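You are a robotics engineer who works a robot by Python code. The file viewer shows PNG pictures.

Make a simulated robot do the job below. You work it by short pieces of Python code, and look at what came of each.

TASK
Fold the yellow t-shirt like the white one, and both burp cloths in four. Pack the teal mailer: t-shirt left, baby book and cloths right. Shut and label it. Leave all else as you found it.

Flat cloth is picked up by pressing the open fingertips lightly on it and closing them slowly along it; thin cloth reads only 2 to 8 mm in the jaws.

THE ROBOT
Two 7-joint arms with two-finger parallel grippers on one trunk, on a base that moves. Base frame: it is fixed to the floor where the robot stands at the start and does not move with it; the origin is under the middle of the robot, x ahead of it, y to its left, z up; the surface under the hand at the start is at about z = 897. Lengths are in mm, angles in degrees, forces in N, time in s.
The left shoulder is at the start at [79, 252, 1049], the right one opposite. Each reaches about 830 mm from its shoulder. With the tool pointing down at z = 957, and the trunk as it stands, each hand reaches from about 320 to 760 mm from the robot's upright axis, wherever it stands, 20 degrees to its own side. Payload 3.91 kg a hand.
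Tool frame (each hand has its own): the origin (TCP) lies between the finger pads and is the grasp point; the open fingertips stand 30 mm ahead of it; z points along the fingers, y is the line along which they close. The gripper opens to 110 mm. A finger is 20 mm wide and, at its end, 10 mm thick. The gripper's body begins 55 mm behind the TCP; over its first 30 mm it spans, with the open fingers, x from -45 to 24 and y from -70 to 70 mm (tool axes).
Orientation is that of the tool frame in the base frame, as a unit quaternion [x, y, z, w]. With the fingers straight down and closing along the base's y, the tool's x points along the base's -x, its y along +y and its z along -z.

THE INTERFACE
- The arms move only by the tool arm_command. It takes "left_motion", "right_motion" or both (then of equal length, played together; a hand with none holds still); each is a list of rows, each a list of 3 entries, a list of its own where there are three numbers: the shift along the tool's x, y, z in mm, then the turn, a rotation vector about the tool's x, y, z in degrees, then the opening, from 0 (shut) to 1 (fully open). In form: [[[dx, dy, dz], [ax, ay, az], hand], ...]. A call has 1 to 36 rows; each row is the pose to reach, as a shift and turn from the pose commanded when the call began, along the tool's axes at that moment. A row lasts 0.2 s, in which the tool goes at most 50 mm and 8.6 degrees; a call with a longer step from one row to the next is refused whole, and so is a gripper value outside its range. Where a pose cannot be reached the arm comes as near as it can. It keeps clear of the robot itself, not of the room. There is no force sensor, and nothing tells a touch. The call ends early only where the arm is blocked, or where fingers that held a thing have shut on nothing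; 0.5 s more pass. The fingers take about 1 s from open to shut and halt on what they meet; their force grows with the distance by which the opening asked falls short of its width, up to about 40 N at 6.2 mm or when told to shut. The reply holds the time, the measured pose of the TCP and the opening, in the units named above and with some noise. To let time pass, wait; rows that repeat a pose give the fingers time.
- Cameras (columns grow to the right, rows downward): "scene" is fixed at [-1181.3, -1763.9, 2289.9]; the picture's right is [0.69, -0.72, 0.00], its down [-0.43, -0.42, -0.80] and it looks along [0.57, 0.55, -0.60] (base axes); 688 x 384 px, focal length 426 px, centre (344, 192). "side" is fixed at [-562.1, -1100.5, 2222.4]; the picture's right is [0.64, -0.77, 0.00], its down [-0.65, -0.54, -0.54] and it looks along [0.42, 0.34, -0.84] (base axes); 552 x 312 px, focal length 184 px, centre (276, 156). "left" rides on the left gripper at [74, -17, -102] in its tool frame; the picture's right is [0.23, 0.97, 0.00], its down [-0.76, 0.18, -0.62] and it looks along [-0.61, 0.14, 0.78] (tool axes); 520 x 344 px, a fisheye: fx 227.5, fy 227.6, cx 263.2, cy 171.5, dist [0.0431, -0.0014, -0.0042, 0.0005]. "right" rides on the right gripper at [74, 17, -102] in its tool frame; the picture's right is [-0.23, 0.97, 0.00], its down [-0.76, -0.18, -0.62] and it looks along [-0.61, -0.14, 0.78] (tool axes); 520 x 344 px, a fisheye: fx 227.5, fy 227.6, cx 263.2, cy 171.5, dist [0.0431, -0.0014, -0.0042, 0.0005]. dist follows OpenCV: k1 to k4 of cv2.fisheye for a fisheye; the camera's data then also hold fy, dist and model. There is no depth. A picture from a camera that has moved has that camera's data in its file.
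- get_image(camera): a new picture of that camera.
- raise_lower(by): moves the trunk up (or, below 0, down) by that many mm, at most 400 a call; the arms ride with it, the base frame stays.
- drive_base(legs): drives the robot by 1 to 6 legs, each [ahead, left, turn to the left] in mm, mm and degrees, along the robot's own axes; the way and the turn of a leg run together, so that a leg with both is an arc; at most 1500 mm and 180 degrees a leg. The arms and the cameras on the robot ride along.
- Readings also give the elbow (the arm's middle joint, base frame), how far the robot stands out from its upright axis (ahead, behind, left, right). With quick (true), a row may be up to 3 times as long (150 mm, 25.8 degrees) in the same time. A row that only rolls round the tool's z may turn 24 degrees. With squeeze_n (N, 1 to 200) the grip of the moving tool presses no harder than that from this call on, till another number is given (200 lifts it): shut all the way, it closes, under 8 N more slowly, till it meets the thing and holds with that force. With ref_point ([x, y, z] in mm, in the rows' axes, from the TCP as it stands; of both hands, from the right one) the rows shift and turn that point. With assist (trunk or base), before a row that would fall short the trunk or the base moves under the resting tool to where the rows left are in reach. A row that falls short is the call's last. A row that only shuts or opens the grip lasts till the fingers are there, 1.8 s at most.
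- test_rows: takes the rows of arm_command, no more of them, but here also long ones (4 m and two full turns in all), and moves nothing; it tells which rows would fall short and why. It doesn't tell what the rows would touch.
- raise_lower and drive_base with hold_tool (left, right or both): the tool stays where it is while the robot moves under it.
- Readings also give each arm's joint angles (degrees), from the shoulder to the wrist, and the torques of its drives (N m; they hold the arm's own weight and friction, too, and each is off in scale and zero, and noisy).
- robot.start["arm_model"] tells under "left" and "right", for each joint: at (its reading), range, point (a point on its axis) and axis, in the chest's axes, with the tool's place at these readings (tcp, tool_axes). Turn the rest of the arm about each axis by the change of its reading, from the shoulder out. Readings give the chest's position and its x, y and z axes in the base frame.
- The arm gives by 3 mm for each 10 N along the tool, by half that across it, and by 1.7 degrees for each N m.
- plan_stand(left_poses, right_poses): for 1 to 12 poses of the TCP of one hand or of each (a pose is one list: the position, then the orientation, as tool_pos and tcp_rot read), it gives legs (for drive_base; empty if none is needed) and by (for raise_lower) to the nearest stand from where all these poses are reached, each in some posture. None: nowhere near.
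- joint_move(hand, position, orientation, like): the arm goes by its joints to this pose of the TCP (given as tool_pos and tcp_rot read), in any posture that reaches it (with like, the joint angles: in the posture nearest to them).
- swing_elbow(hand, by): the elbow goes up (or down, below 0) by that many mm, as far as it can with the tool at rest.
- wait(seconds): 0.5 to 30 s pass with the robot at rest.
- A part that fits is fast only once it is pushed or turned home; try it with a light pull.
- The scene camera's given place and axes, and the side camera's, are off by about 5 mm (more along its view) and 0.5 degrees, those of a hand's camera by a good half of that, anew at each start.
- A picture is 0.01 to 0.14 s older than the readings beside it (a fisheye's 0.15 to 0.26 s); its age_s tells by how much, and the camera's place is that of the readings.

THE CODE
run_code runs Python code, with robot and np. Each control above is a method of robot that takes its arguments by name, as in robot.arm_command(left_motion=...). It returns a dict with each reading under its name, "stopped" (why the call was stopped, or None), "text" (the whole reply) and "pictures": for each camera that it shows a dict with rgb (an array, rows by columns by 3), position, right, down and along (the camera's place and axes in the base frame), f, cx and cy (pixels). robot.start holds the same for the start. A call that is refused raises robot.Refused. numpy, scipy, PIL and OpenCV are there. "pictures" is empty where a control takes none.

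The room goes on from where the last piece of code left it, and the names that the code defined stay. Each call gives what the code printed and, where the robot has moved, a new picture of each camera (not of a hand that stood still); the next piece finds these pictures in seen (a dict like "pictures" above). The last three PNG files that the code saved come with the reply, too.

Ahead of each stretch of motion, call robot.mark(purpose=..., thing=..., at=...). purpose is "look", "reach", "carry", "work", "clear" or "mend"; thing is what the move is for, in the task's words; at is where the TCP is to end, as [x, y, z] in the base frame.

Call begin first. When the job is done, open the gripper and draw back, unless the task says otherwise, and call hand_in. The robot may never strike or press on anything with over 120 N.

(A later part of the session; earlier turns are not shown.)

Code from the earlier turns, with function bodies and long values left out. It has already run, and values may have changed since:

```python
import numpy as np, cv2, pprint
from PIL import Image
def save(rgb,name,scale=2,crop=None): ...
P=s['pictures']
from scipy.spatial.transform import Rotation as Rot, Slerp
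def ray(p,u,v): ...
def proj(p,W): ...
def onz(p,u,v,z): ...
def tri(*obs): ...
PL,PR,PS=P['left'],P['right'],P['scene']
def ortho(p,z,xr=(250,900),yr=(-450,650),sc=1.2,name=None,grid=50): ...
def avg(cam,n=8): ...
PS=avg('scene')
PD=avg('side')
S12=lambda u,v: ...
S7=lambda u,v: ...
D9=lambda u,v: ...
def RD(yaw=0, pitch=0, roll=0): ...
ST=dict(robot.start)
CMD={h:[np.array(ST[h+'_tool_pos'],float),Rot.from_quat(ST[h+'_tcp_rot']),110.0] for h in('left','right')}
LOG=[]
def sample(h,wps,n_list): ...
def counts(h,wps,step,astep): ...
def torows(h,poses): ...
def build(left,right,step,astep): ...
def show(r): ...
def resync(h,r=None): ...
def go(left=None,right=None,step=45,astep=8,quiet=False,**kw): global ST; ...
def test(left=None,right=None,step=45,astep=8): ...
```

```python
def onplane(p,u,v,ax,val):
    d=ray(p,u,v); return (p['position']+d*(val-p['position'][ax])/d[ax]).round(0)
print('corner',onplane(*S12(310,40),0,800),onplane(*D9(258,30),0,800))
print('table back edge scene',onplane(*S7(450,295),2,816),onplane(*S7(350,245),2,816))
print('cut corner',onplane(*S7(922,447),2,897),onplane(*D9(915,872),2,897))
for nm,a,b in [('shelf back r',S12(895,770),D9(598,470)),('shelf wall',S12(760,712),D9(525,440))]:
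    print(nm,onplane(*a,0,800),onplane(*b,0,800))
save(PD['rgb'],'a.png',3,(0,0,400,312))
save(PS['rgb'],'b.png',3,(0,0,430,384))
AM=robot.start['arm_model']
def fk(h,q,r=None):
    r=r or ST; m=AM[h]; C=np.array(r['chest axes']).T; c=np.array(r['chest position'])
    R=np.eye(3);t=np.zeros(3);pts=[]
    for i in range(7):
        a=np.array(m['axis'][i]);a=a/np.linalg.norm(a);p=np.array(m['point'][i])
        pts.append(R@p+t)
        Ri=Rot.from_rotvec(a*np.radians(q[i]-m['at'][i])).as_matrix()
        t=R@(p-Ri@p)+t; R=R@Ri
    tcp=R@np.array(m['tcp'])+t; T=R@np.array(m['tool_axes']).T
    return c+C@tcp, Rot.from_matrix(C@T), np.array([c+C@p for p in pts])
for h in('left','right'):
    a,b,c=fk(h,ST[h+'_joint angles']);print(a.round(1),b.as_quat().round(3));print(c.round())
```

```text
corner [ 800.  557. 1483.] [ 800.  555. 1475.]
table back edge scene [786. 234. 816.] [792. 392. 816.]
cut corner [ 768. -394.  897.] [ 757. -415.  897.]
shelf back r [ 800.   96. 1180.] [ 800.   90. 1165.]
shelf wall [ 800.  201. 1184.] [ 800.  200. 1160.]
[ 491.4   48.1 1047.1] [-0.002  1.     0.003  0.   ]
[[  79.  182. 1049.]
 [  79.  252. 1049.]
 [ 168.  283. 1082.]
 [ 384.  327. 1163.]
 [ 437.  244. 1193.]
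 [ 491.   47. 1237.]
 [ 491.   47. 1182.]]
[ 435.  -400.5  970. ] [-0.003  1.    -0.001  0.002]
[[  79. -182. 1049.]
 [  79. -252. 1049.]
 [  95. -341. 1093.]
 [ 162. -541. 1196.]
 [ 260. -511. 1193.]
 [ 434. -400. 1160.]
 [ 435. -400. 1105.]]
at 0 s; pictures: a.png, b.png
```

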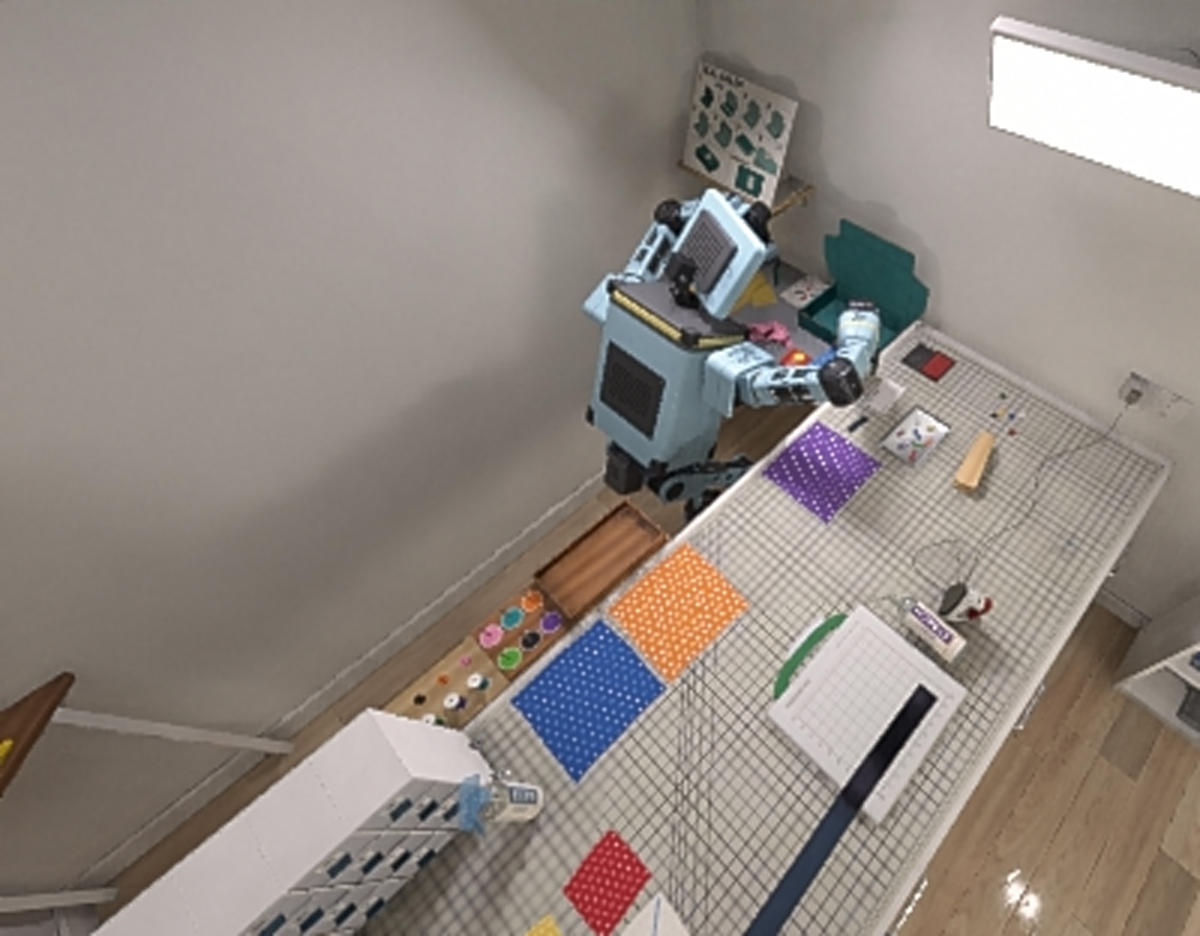

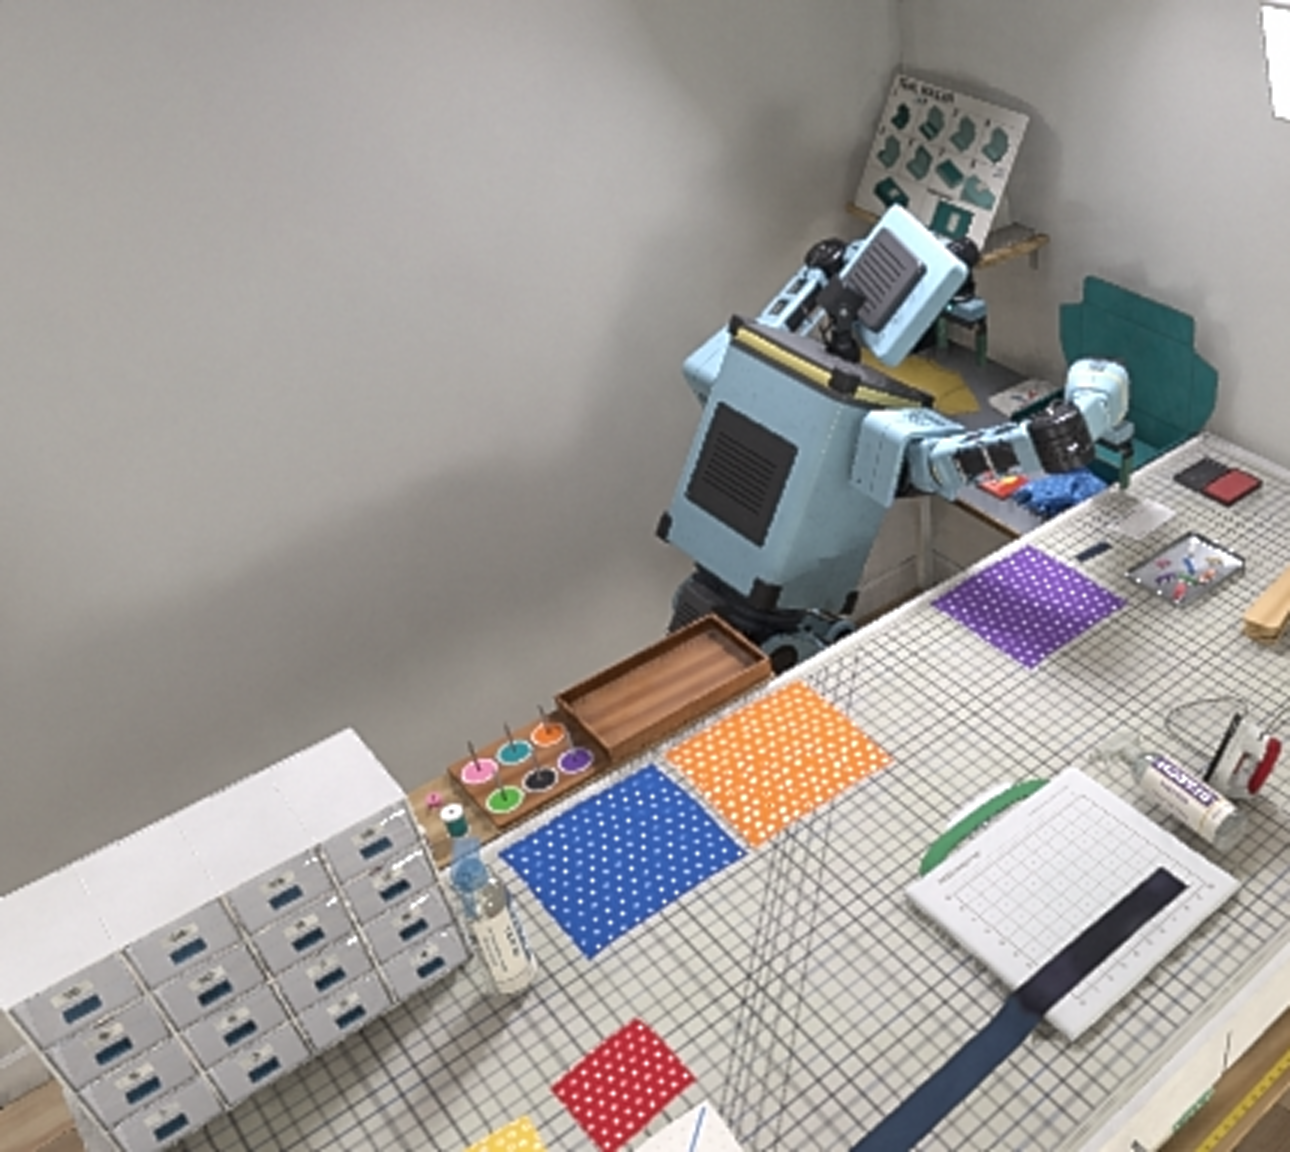

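```python
for u,v in [(600,490),(500,570),(290,735)]: print('skirting foot',onplane(PD,u/3,v/3,2,0))
from scipy.optimize import least_squares
def ik(h,p,R,q0=None,r=None,w=0.05,elbow=None):
    q0=np.array(ST[h+'_joint angles'] if q0 is None else q0,float); lim=np.array(AM[h]['range'])
    def f(q):
        a,b,c=fk(h,q,r); e=[a-p,np.degrees((R.inv()*b).as_rotvec())*4,(q-q0)*w]
        if elbow is not None: e.append([0.05*(c[3][elbow[0]]-elbow[1])])
        return np.concatenate(e)
    s=least_squares(f,np.clip(q0,lim[:,0]+1.01,lim[:,1]-1.01),bounds=(lim[:,0]+1,lim[:,1]-1))
    a,b,c=fk(h,s.x,r); return s.x,np.linalg.norm(a-p),np.degrees((R.inv()*b).magnitude()),c
def predict(h,wps,r=None,every=3):
    S=sample(h,wps,counts(h,wps,45,8)); q=np.array(ST[h+'_joint angles'],float)
    for i,(p,R,g) in enumerate(S):
        q,e,a,c=ik(h,p,R,q,r)
        if i%every==0 or i==len(S)-1: print(i,p.round(),'err %.1f %.1f'%(e,a),q.round().astype(int).tolist(),'elbow',c[3].round(),'wrist',c[5].round())
for p,R in [((480,180,1160),RD(0,75)),((490,170,1150),RD(-10,80)),((490,120,1130),RD(0,80)),((490,220,1170),RD(-15,78))]:
    test(left=[(p,R,None)]); predict('left',[(p,R,None)],every=20)
```

```text
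skirting foot [-237.  544.    0.]
skirting foot [-758.  554.    0.]
skirting foot [-1609.   581.     0.]
10 rows: every row is in reach
0 [ 490.   62. 1059.] err 0.0 0.0 [145, 22, -83, 96, 105, -101, 77] elbow [ 375.  346. 1173.] wrist [ 465.   61. 1247.]
9 [ 480.  180. 1160.] err 0.0 0.0 [155, 50, -85, 139, 50, -92, 88] elbow [ 280.  486. 1177.] wrist [ 296.  180. 1209.]
11 rows: every row is in reach
0 [ 491.   60. 1057.] err 0.0 0.0 [145, 22, -83, 96, 105, -100, 76] elbow [ 376.  346. 1170.] wrist [ 467.   61. 1245.]
10 [ 490.  170. 1150.] err 0.0 0.0 [147, 55, -83, 142, 41, -80, 83] elbow [ 275.  507. 1141.] wrist [ 306.  202. 1183.]
11 rows: every row is in reach
0 [ 491.   55. 1055.] err 0.0 0.0 [145, 21, -84, 95, 105, -100, 77] elbow [ 377.  341. 1172.] wrist [ 467.   54. 1243.]
10 [ 490.  120. 1130.] err 0.0 0.0 [154, 37, -94, 139, 39, -97, 100] elbow [ 324.  426. 1195.] wrist [ 303.  120. 1163.]
10 rows: every row is in reach
0 [ 491.   66. 1060.] err 0.0 0.0 [145, 23, -83, 96, 105, -100, 75] elbow [ 374.  353. 1171.] wrist [ 465.   68. 1248.]
9 [ 490.  220. 1170.] err 0.0 0.0 [145, 67, -76, 139, 53, -67, 68] elbow [ 221.  547. 1114.] wrist [ 310.  268. 1209.]
at 0 s; pictures: scene, side
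```

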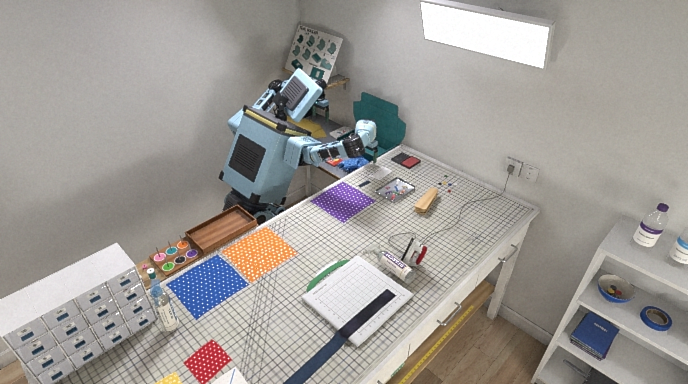

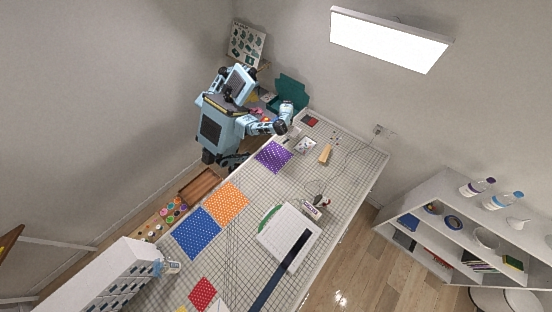

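```python
robot.mark(purpose='reach',thing='yellow t-shirt',at=[491,49,1217])
def after(r):
    global ST
    ST=r; LOG.append(r)
    for h in('left','right'): resync(h,r)
    show(r); print(r['chest axes'],r['trunk travel left (down, up)'],r['robot x, y, heading'])
after(robot.raise_lower(by=170))
```

```text
left [492.8, 48.4, 1215.5] err [0. 0. 0.] ang 0.0 grip 110.0 elbow [358.1, 294.0, 1277.0] q [112, 12, -67, 78, 91, -115, 68]
right [436.1, -400.5, 1138.6] err [0. 0. 0.] ang 0.0 grip 110.0 elbow [155.2, -511.8, 1397.2] q [-14, 127, 25, 104, 119, -74, 26]
t 2.7 stopped None chest [11.6, -0.4, 1232.6] out [540.0, 280.0, 370.0, 590.0]
[[0.9658, 0.0001, -0.2595], [0.0, 1.0, 0.0002], [0.2595, -0.0002, 0.9658]] [-481.0, 33.0] [0.1, -2.6, -0.1]
at 3 s; pictures: scene, right, left, side
```

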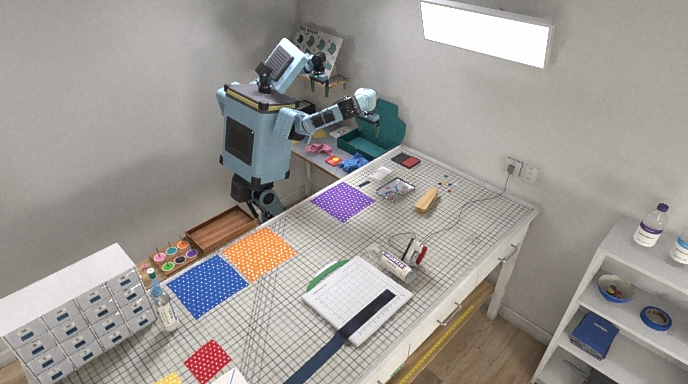

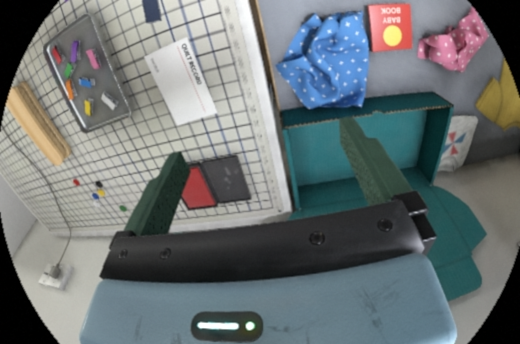

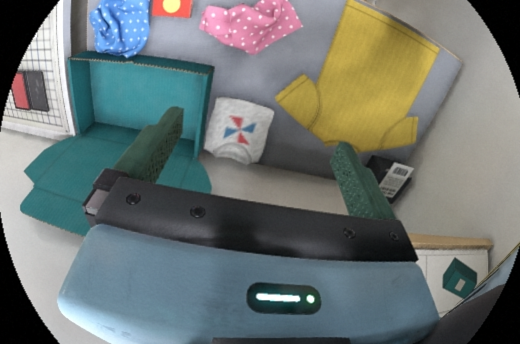

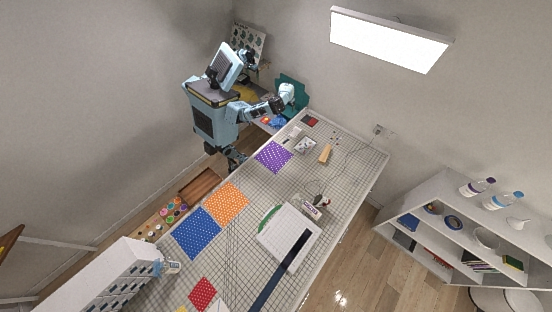

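```python
PL2=avg('left',4);PR2=avg('right',4)
save(PL2['rgb'],'a.png',3,(60,0,520,344))
# table height: correlate the yellow outline between the two left pictures
def yel(im):
    h=cv2.cvtColor(im,cv2.COLOR_RGB2HSV); return ((h[...,0]>18)&(h[...,0]<35)&(h[...,1]>110))
for z in range(804,836,3):
    a=ortho(PL,z,(345,575),(90,560),1,grid=0);b=ortho(PL2,z,(345,575),(90,560),1,grid=0)
    print(z,(yel(a)^yel(b)).sum(),end='; ')
ortho(PL2,818,name='b.png');ortho(PR2,818,name='c.png');
```

```text
804 1109; 807 688; 810 367; 813 390; 816 711; 819 1113; 822 1568; 825 2043; 828 2475; 831 2955; 834 3420;
at 3 s; pictures: a.png, b.png, c.png
```

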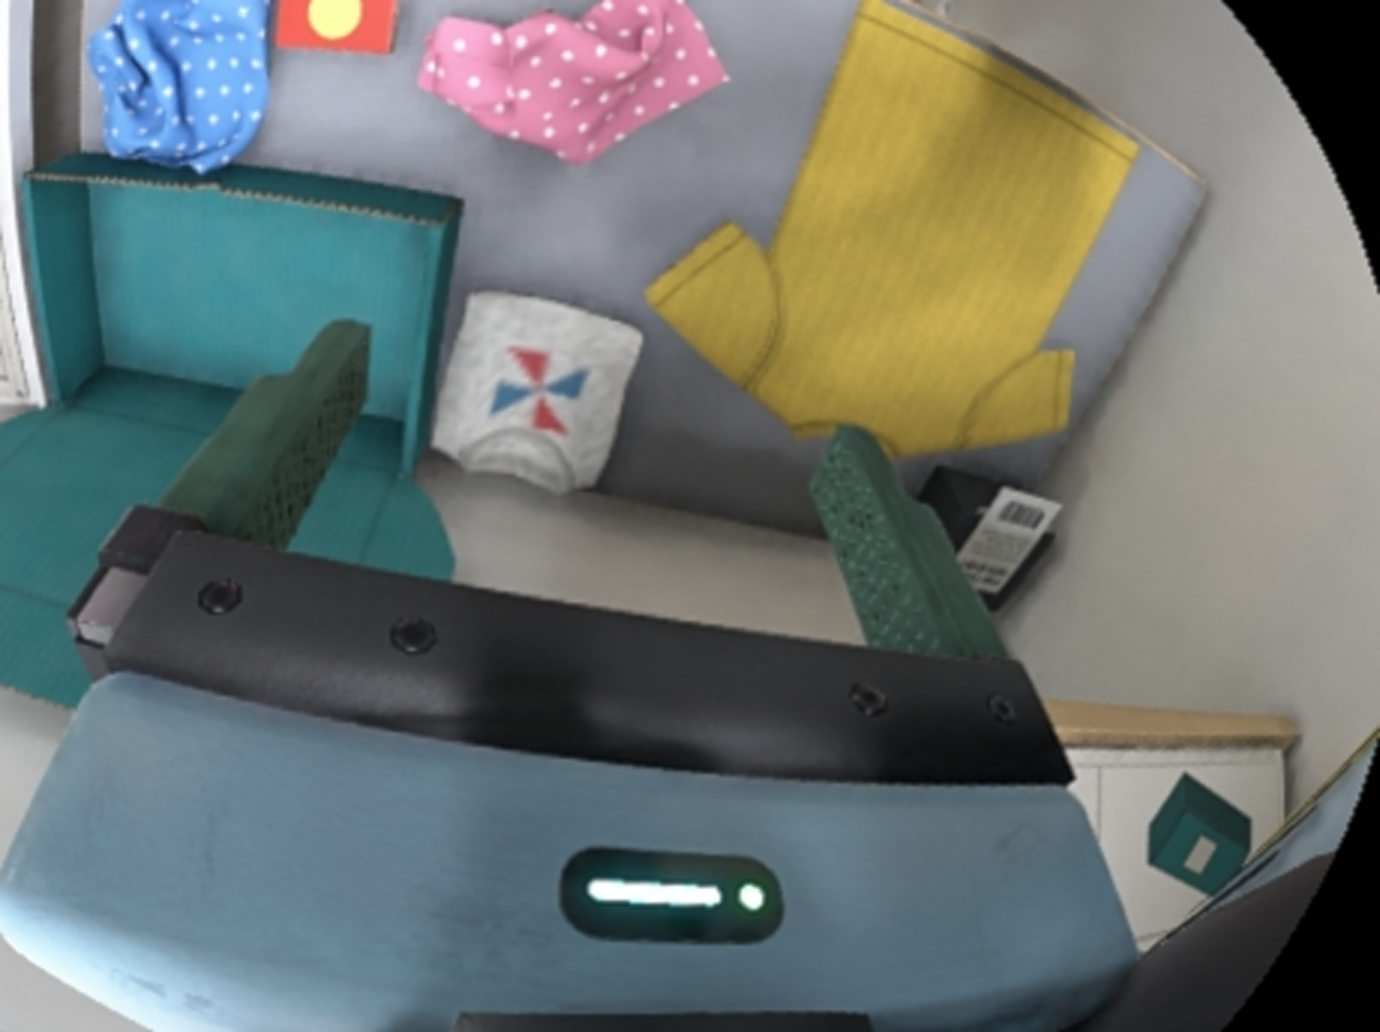

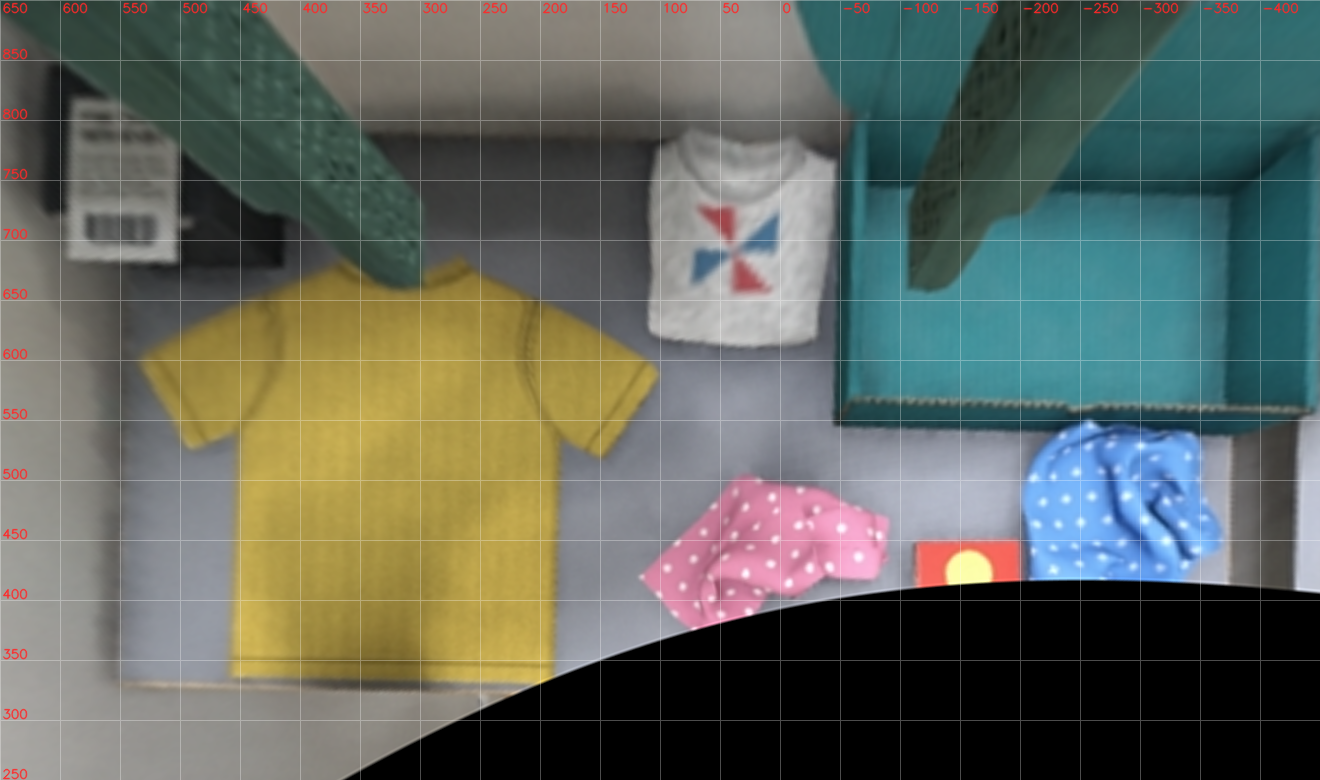

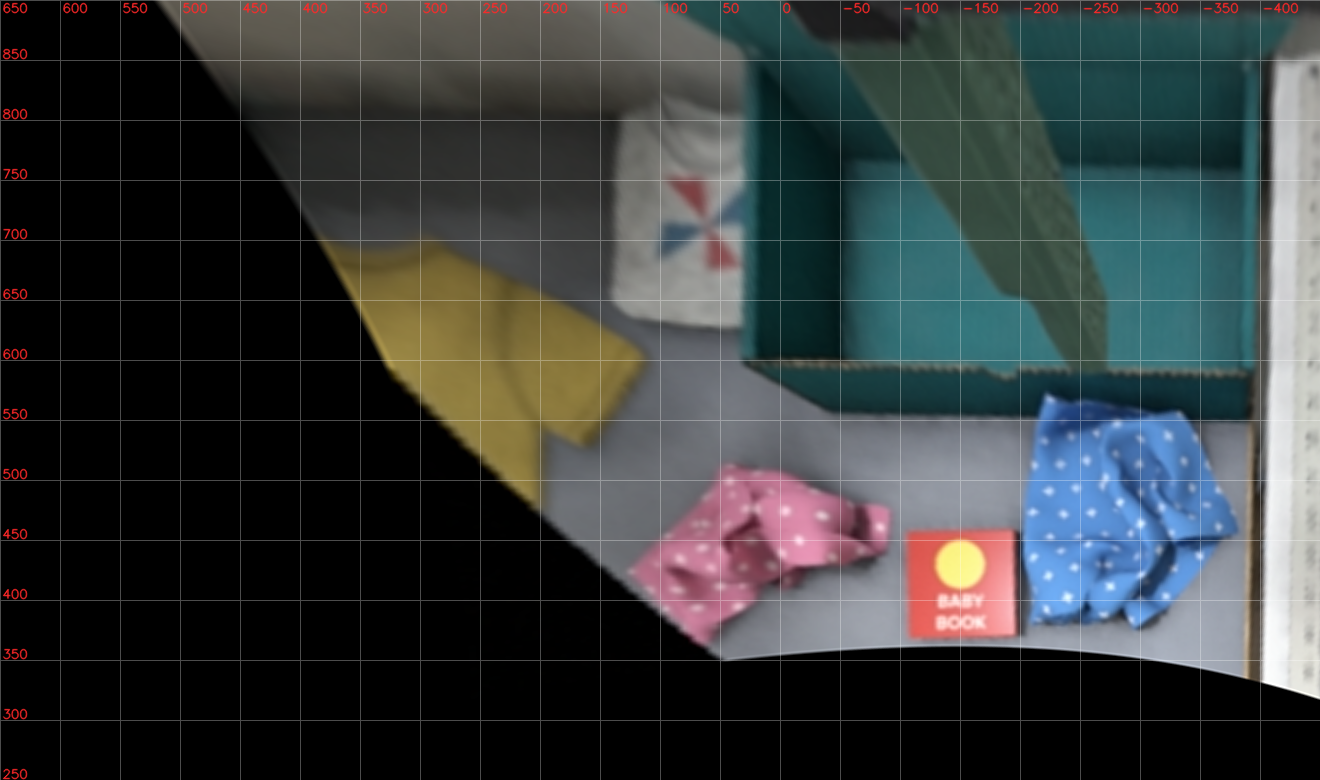

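```python
for p,R in [((500,120,1290),RD(10,72)),((510,140,1280),RD(5,72)),((500,100,1280),RD(15,75)),((520,160,1290),RD(0,72))]:
    test(left=[(p,R,None)]); predict('left',[(p,R,None)],every=20)
```

```text
10 rows: every row is in reach
0 [ 494.   56. 1223.] err 0.0 0.0 [112, 14, -68, 84, 87, -113, 70] elbow [ 356.  308. 1281.] wrist [ 470.   52. 1411.]
9 [ 500.  120. 1290.] err 0.0 0.0 [119, 30, -81, 124, 36, -107, 89] elbow [ 323.  394. 1305.] wrist [ 322.   89. 1349.]
10 rows: every row is in reach
0 [ 495.   58. 1222.] err 0.0 0.0 [112, 15, -68, 84, 87, -113, 69] elbow [ 356.  310. 1280.] wrist [ 471.   55. 1410.]
9 [ 510.  140. 1280.] err 0.0 0.0 [114, 37, -78, 126, 33, -99, 83] elbow [ 311.  427. 1280.] wrist [ 330.  124. 1339.]
10 rows: every row is in reach
0 [ 494.   54. 1222.] err 0.0 0.0 [113, 14, -68, 84, 87, -113, 71] elbow [ 356.  306. 1282.] wrist [ 469.   49. 1410.]
9 [ 500.  100. 1280.] err 0.0 0.0 [121, 24, -87, 121, 33, -112, 95] elbow [ 334.  361. 1316.] wrist [ 323.   52. 1329.]
10 rows: every row is in reach
0 [ 496.   60. 1223.] err 0.0 0.0 [112, 15, -67, 84, 87, -113, 69] elbow [ 355.  312. 1280.] wrist [ 472.   58. 1411.]
9 [ 520.  160. 1290.] err 0.0 0.0 [111, 42, -73, 126, 35, -91, 76] elbow [ 294.  454. 1265.] wrist [ 339.  160. 1349.]
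at 3 s; pictures: scene, side
```

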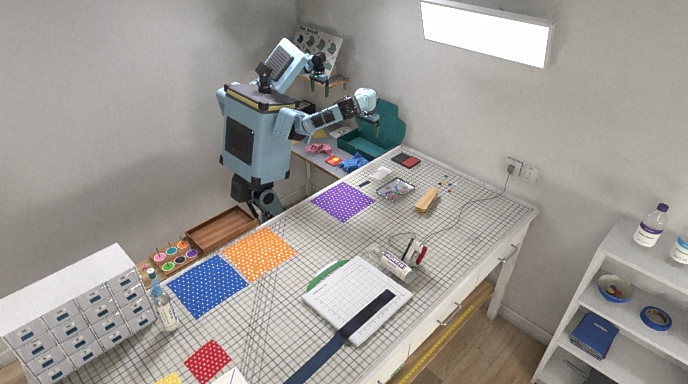

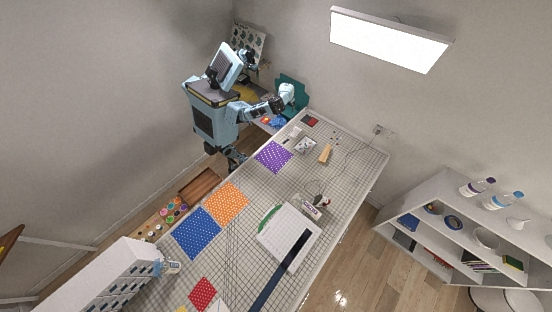

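```python
robot.mark(purpose='look',thing='mailer instruction card and shelf',at=[505,130,1280])
go(left=[((505,130,1280),RD(18,75),None)])
PC=avg('left',6)
save(PC['rgb'][::-1,::-1],'a.png',3)
```

```text
left [503.2, 130.4, 1281.9] err [-1.8  0.4  1.9] ang 0.3 grip 110.0 elbow [309.0, 380.9, 1357.0] q [130, 28, -97, 122, 40, -107, 102]
right [434.4, -400.0, 1139.4] err [-1.7  0.5  0.8] ang 0.1 grip 110.0 elbow [154.1, -511.9, 1396.9] q [-14, 127, 25, 104, 119, -74, 26]
t 5.2 stopped None chest [10.2, 0.1, 1233.1] out [550.0, 280.0, 440.0, 590.0]
at 5 s; pictures: scene, left, side, a.png
```

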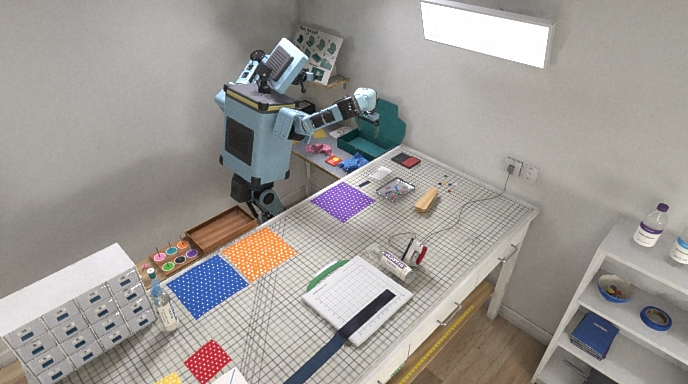

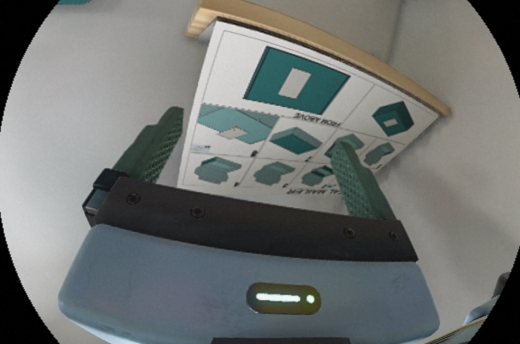

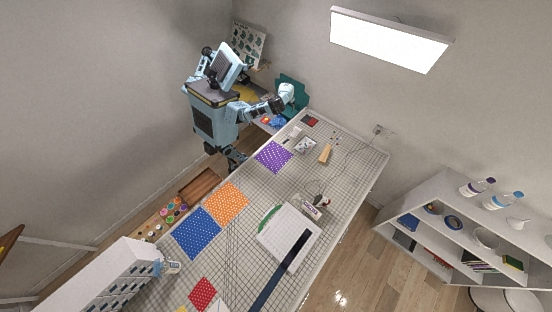

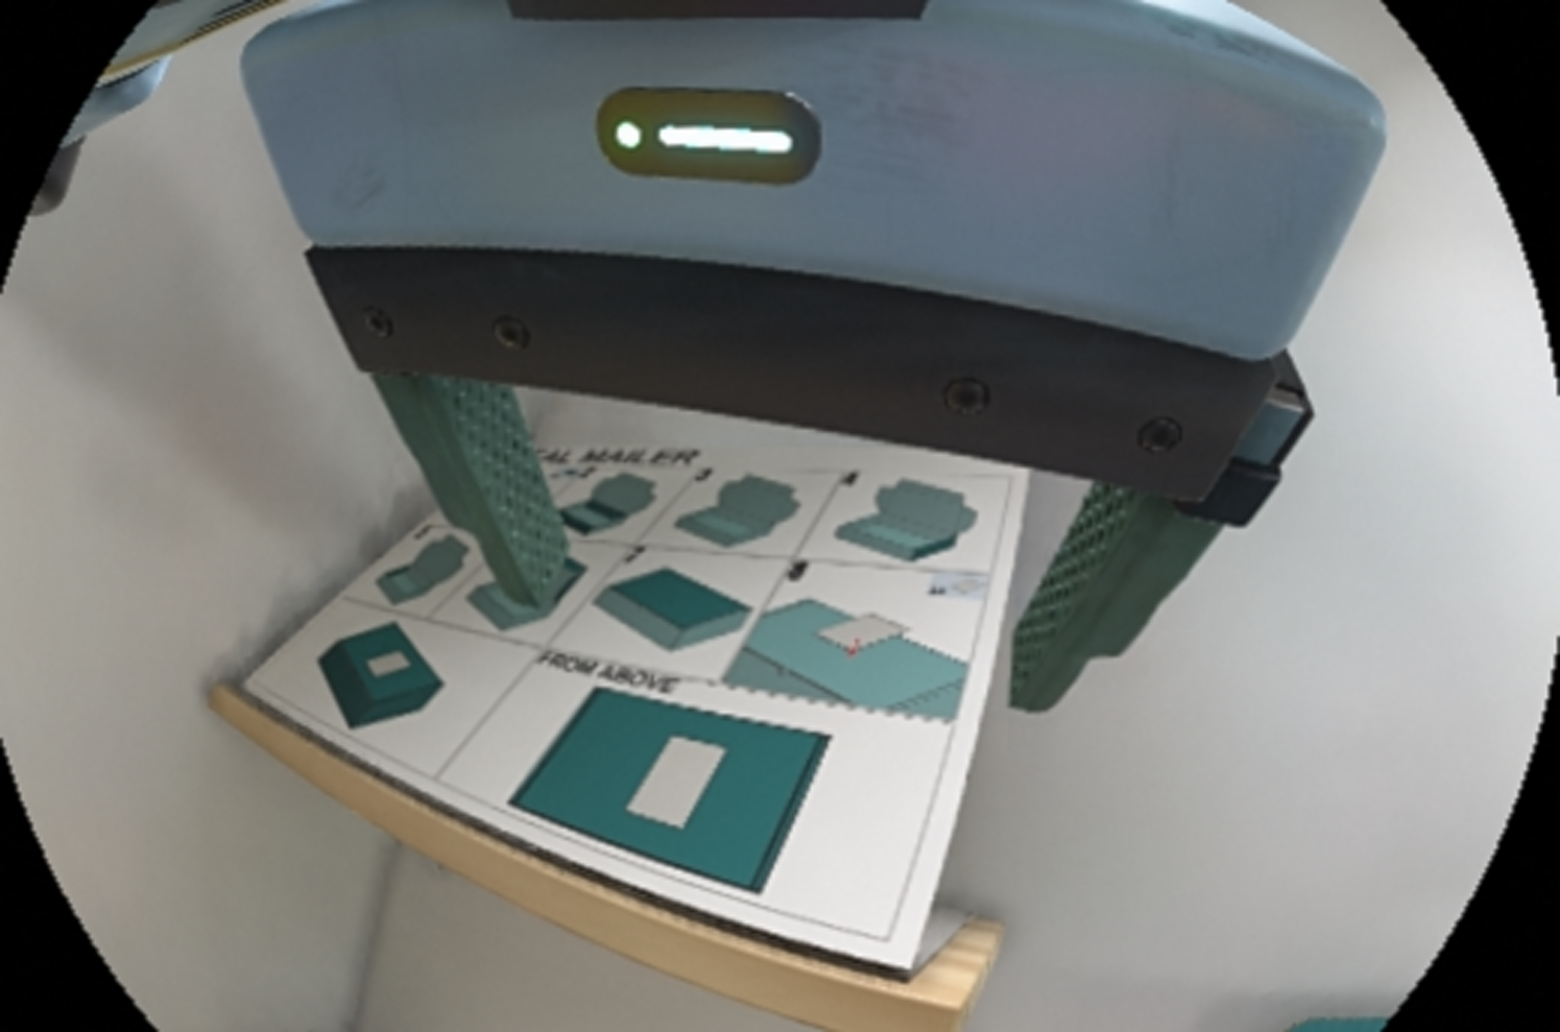

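```python
C3=lambda u,v:(PC,519-((u+.5)/3-.5),343-((v+.5)/3-.5))
L3=lambda u,v:(PL2,60+(u+.5)/3-.5,(v+.5)/3-.5)
print('shelf front left top',tri(C3(217,686),S12(85,635),L3(1297,738)))
print('card BL',tri(C3(245,688),S12(115,640),L3(1285,752)))
print('card TR',tri(C3(1028,468),S12(820,287)))
print('shelf back r',tri(C3(1005,928),S12(895,765)))
PS2=avg('scene',6)
save(PS2['rgb'],'b.png',12,(275,15,365,105))
TRc=tri(C3(1028,468),S12(820,287))[0]; BLc=tri(C3(245,688),S12(115,640),L3(1285,752))[0]
BRc=onplane(*C3(915,970),2,BLc[2]); print(BRc)
ex=BRc-BLc; ey=TRc-BRc
a,b=np.meshgrid(np.linspace(-.03,1.03,1200),np.linspace(1.03,-.03,1000))
uv=proj(PC,BLc+a[...,None]*ex+b[...,None]*ey).astype(np.float32)
Image.fromarray(cv2.remap(PC['rgb'],uv[...,0],uv[...,1],cv2.INTER_CUBIC)).save('a.png')
print('shelf front right top',onplane(*C3(965,1003),2,BLc[2]))
```

```text
shelf front left top (array([ 612.9,  565.3, 1183.8]), [6.3, 3.5, 6.9])
card BL (array([ 615.6,  535.8, 1191.1]), [8.9, 7.0, 4.7])
card TR (array([ 755.4,  104.8, 1448.3]), [5.4, 5.4])
shelf back r (array([ 786.4,   83.4, 1189.5]), [0.7, 0.7])
[ 622.  106. 1191.]
shelf front right top [ 591.   87. 1191.]
at 5 s; pictures: b.png, a.png
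```

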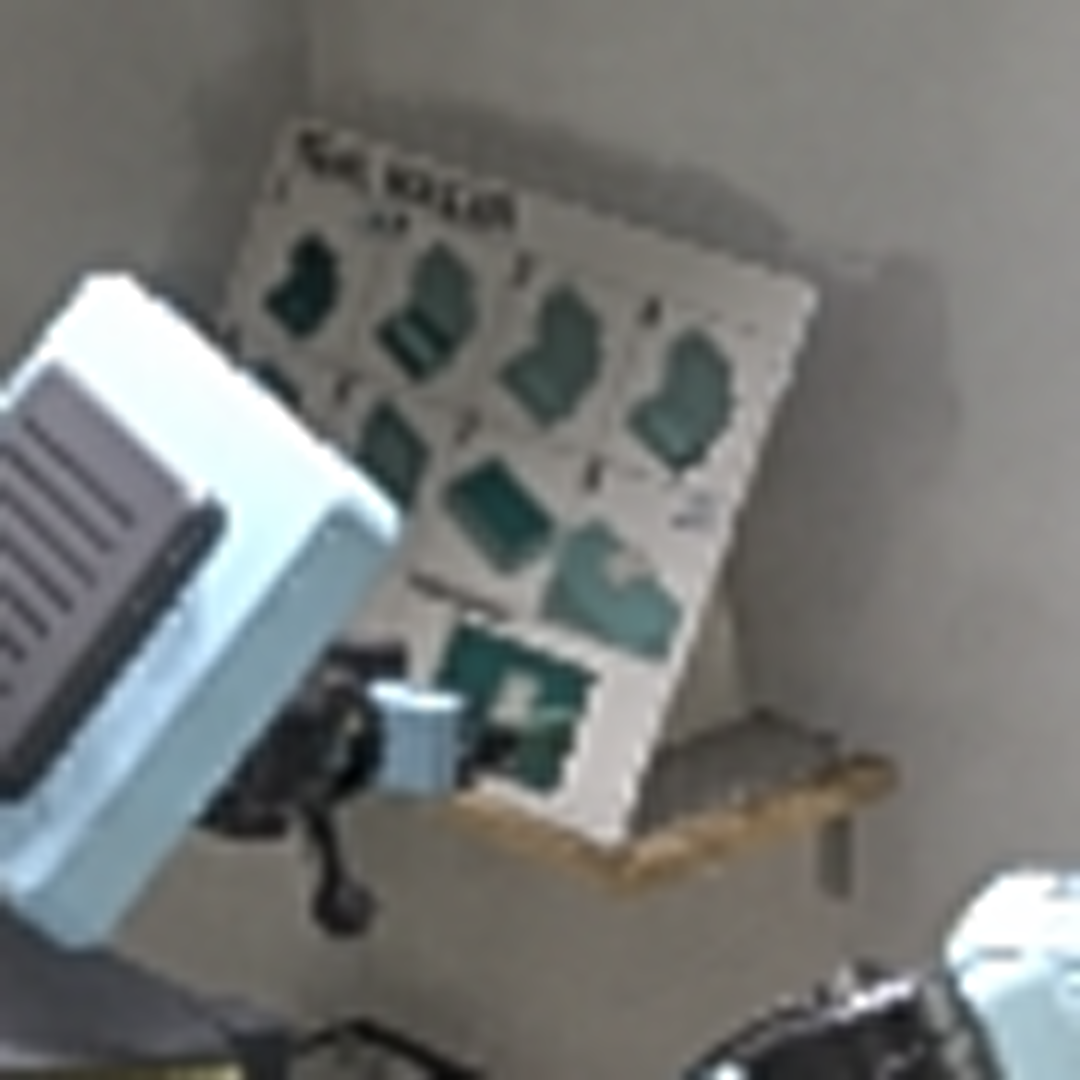

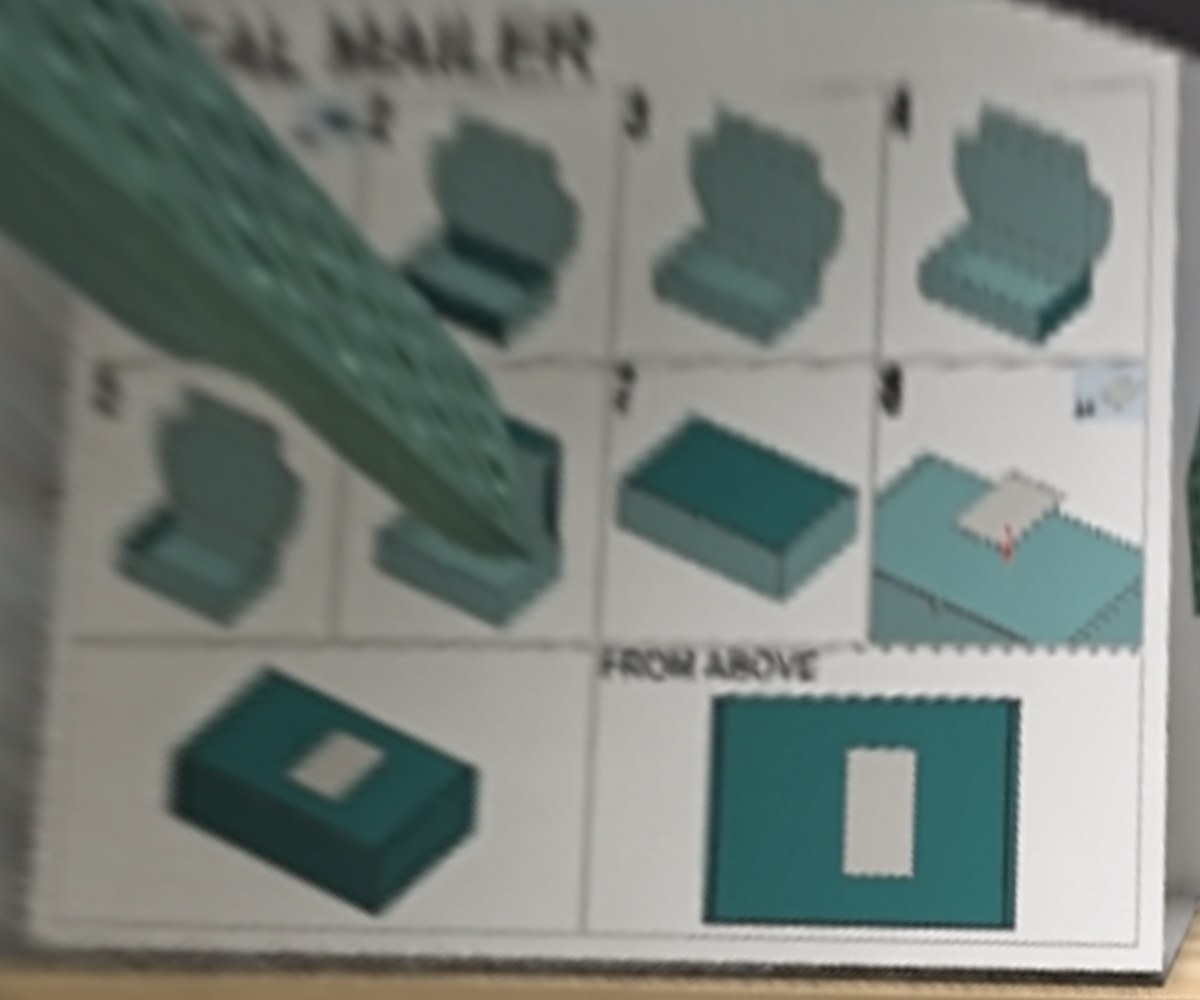

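```python
# gripper geometry from its own picture
def tooltoray(h,u,v):
    p=P[h]; r=robot.start; R=Rot.from_quat(r[h+'_tcp_rot']); o=R.inv().apply(p['position']-np.array(r[h+'_tool_pos'])); d=R.inv().apply(ray(p,u,v)); return o,d
for nm,u,v,x in [('rail L',300/2.5,443/2.5,13),('rail R',1003/2.5,550/2.5,13),('blue L',228/2.5,570/2.5,24),('blue L2',143/2.5,750/2.5,24),('blue R',1070/2.5,660/2.5,24),('blue R2',1100/2.5,815/2.5,24),('tipL',455/2.5,267/2.5,7),('tipR',850/2.5,354/2.5,7)]:
    o,d=tooltoray('left',u,v); print(nm,(o+d*(x-o[0])/d[0]).round(1))
for u,v in [(187,232),(238,205),(258,221),(204,253)]: print('drawer',onz(PS,u,v,850).round())
ortho(PL2,812,(300,720),(70,580),2.5,name='a.png',grid=25);
Y0=0
def chest_at(hh,bx,by,hd):
    # hh: 0 = start trunk, 1 = +170
    bow=np.radians(33+(15.04-33)*hh); c=np.array([62.4+(11-62.4)*hh,0,1060.2+(1233-1060.2)*hh])
    A=np.array([[np.cos(bow),0,-np.sin(bow)],[0,1,0],[np.sin(bow),0,np.cos(bow)]])
    Rz=Rot.from_euler('z',hd,degrees=True).as_matrix()
    return {'chest position':Rz@c+[bx,by,0],'chest axes':(Rz@A.T).T}
def post(h,p,R,r,seeds):
    out=[]
    for q0 in seeds:
        q,e,a,c=ik(h,np.array(p,float),R,q0,r,w=0.03)
        out.append((round(e,1),round(a,1),q.round().astype(int).tolist(),c[3].round().astype(int).tolist(),c[5].round().astype(int).tolist()))
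    return out
for hh,b in [(1,(20,100,40)),(0.6,(20,100,35)),(0.3,(10,90,30))]:
    r=chest_at(hh,*b); print(hh,b)
    for nm,h,p,R in [('Lhem','left',(355,455,840),RD(0,25)),('Lhem end','left',(355,330,845),RD(0,25)),('Rhem','left',(350,195,840),RD(0,25)),
                     ('Lcuff','right',(548,488,840),RD(25,25)),('Lcuff end','right',(548,305,845),RD(0,25)),('Rcuff','right',(555,135,840),RD(-15,25)),('Rcuff end','right',(555,370,845),RD(15,25))]:
        print(' ',nm,post(h,p,R,r,[[50,15,0,70,0,-70,0]] if h=='left' else [[60,40,30,60,50,-70,0]]))
```

```text
rail L [ 13.  -58.  -44.2]
rail R [ 13.   65.2 -42.7]
blue L [ 24.  -49.6 -74.9]
blue L2 [ 24.  -49.3 -95.2]
blue R [ 24.   53.7 -73.8]
blue R2 [ 24.   47.7 -95.9]
tipL [  7.  -56.8  36.7]
tipR [ 7.  55.8 33.5]
drawer [-591. -110.  850.]
drawer [-290. -114.  850.]
drawer [-295. -297.  850.]
drawer [-610. -300.  850.]
1 (20, 100, 40)
  Lhem [(np.float64(0.0), np.float64(0.0), [33, 0, -26, 97, 14, -88, -11], [-12, 388, 920], [275, 455, 1012])]
  Lhem end [(np.float64(0.0), np.float64(0.0), [27, -6, -38, 103, 3, -91, 0], [-15, 327, 910], [275, 330, 1017])]
  Rhem [(np.float64(0.0), np.float64(0.0), [19, -15, -53, 100, -11, -89, 10], [-17, 256, 915], [270, 195, 1012])]
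  Lcuff [(np.float64(0.0), np.float64(0.0), [68, -16, -22, 33, -9, -68, 44], [345, 178, 1058], [475, 454, 1012])]
  Lcuff end [(np.float64(0.0), np.float64(0.0), [40, -1, -20, 87, -14, -97, 56], [321, 45, 938], [468, 305, 1017])]
  Rcuff [(np.float64(0.0), np.float64(0.0), [22, 7, -5, 110, -15, -103, 55], [282, -57, 903], [477, 156, 1012])]
  Rcuff end [(np.float64(0.0), np.float64(0.0), [47, -4, -22, 75, -10, -89, 46], [337, 80, 962], [478, 349, 1017])]
0.6 (20, 100, 35)
  Lhem [(np.float64(0.0), np.float64(0.0), [40, 3, -22, 113, 15, -103, -6], [16, 415, 848], [275, 455, 1012])]
  Lhem end [(np.float64(0.0), np.float64(0.0), [34, -6, -36, 117, 1, -106, 3], [23, 345, 840], [275, 330, 1017])]
  Rhem [(np.float64(0.0), np.float64(0.0), [27, -16, -53, 112, -13, -104, 12], [20, 268, 846], [270, 195, 1012])]
  Lcuff [(np.float64(0.0), np.float64(0.0), [75, -19, -26, 46, -7, -81, 42], [351, 173, 989], [475, 454, 1012])]
  Lcuff end [(np.float64(0.0), np.float64(0.0), [52, -3, -25, 93, -13, -108, 54], [342, 57, 883], [468, 305, 1017])]
  Rcuff [(np.float64(0.1), np.float64(0.0), [50, 35, -39, 117, 21, -114, 90], [432, -134, 917], [478, 156, 1012])]
  Rcuff end [(np.float64(0.0), np.float64(0.0), [59, -7, -27, 81, -8, -99, 45], [354, 89, 907], [478, 349, 1017])]
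0.3 (10, 90, 30)
  Lhem [(np.float64(0.0), np.float64(0.0), [48, 5, -16, 122, 18, -114, -3], [51, 430, 801], [275, 455, 1012])]
  Lhem end [(np.float64(0.0), np.float64(0.0), [54, 7, -43, 126, 19, -114, 25], [72, 443, 813], [275, 330, 1017])]
  Rhem [(np.float64(0.1), np.float64(0.0), [63, -1, -67, 120, 18, -114, 49], [133, 411, 839], [270, 195, 1012])]
  Lcuff [(np.float64(0.1), np.float64(0.0), [91, -22, -38, 38, 8, -82, 46], [364, 167, 989], [475, 454, 1012])]
  Lcuff end [(np.float64(0.1), np.float64(0.0), [71, 1, -39, 90, 4, -114, 65], [397, 40, 876], [468, 305, 1017])]
  Rcuff [(np.float64(0.1), np.float64(0.0), [77, 38, -57, 116, 38, -114, 101], [476, -143, 934], [478, 156, 1012])]
  Rcuff end [(np.float64(0.0), np.float64(0.0), [71, -12, -29, 78, -6, -104, 44], [359, 96, 886], [478, 349, 1017])]
at 5 s; pictures: a.png
```

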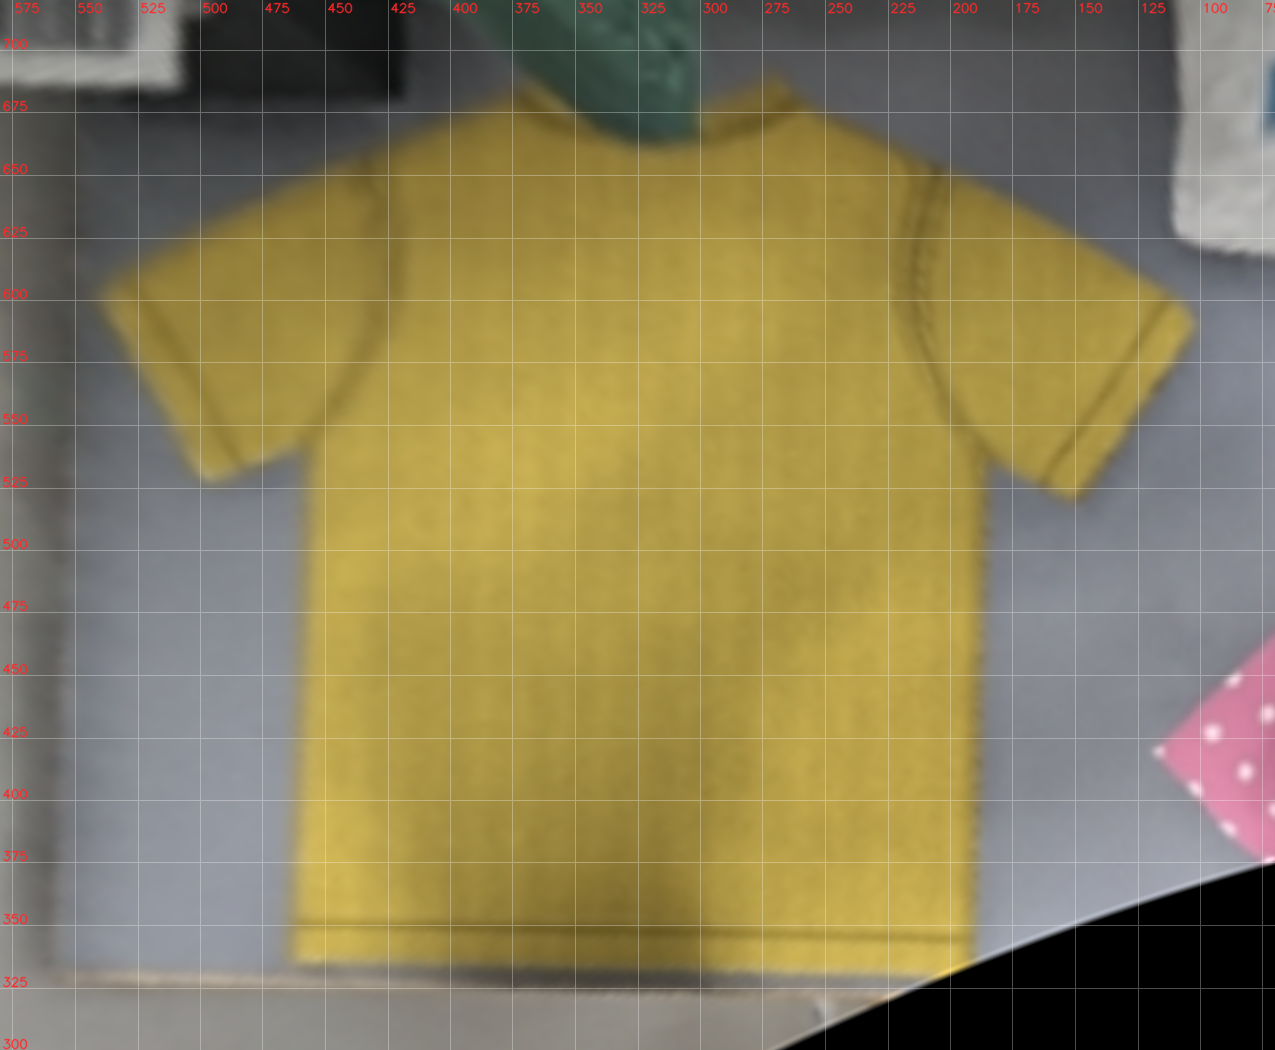

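```python
def jpath(h,q1,n=8):
    q0=np.array(ST[h+'_joint angles'],float)
    for t in np.linspace(0,1,n+1):
        a,b,c=fk(h,q0+(np.array(q1)-q0)*t); print(round(t,2),'tip',(a+b.apply([0,0,30])).round(),'elbow',c[3].round(),'wrist',c[5].round())
qL,e,a,c=ik('left',np.array([440,40,990.]),RD(-40,25),[35,5,-35,100,5,-90,0]);print(qL.round(),e,a,c[3])
jpath('left',qL)
predict('right',[((460,-200,990),RD(-20,25),None)]); test(right=[((460,-200,990),RD(-20,25),None)])
r=chest_at(1,20,100,40)
for nm,p,R in [('Lcuff',(548,492,840),RD(25,25)),('Lcuff end',(548,305,845),RD(-10,25))]:
    print(nm,post('right',p,R,r,[[20,100,25,104,119,-74,26],[60,60,0,60,90,-70,26]]))
```

```text
[  44.    1.  -31.  116.   21. -114.    4.] 0.0312147879026639 0.006817110645349764 [212.67825336 240.66607809 948.66244221]
0.0 tip [ 531.  140. 1274.] elbow [ 310.  381. 1357.] wrist [ 329.   74. 1331.]
0.12 tip [ 526.   97. 1235.] elbow [ 335.  362. 1308.] wrist [ 326.   54. 1314.]
0.25 tip [ 518.   62. 1199.] elbow [ 350.  344. 1254.] wrist [ 324.   40. 1300.]
0.38 tip [ 507.   35. 1166.] elbow [ 354.  326. 1197.] wrist [ 325.   32. 1288.]
0.5 tip [ 498.   17. 1134.] elbow [ 347.  308. 1139.] wrist [ 331.   32. 1276.]
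0.62 tip [ 489.    9. 1100.] elbow [ 328.  290. 1084.] wrist [ 341.   38. 1260.]
0.75 tip [ 480.    9. 1061.] elbow [ 299.  273. 1032.] wrist [ 355.   50. 1237.]
0.88 tip [ 468.   17. 1016.] elbow [260. 257. 986.] wrist [ 369.   68. 1205.]
1.0 tip [450.  32. 963.] elbow [213. 241. 949.] wrist [ 378.   92. 1162.]
0 [ 440. -367. 1114.] err 0.0 0.0 [-16, 129, 25, 110, 115, -65, 37] elbow [ 167. -502. 1402.] wrist [ 426. -364. 1303.]
3 [ 452. -267. 1040.] err 0.0 0.0 [-28, 145, 27, 121, 92, -45, 84] elbow [ 240. -430. 1417.] wrist [ 399. -251. 1221.]
5 [ 460. -200.  990.] err 0.0 0.0 [-51, 146, 48, 121, 67, -63, 112] elbow [ 301. -419. 1328.] wrist [ 385. -173. 1162.]
6 rows: every row is in reach
Lcuff [(np.float64(182.0), np.float64(20.2), [-65, 146, 52, 99, 60, -35, 95], [533, -16, 1260], [515, 245, 1096]), (np.float64(0.0), np.float64(0.0), [75, -10, -58, 30, 24, -66, 56], [375, 174, 1082], [475, 458, 1012])]
Lcuff end [(np.float64(75.2), np.float64(12.2), [-65, 146, 47, 103, 64, -54, 130], [533, -17, 1258], [494, 224, 1069]), (np.float64(0.0), np.float64(0.0), [55, 17, -50, 84, 15, -101, 91], [423, 15, 991], [469, 319, 1017])]
at 5 s; pictures: scene, side
```

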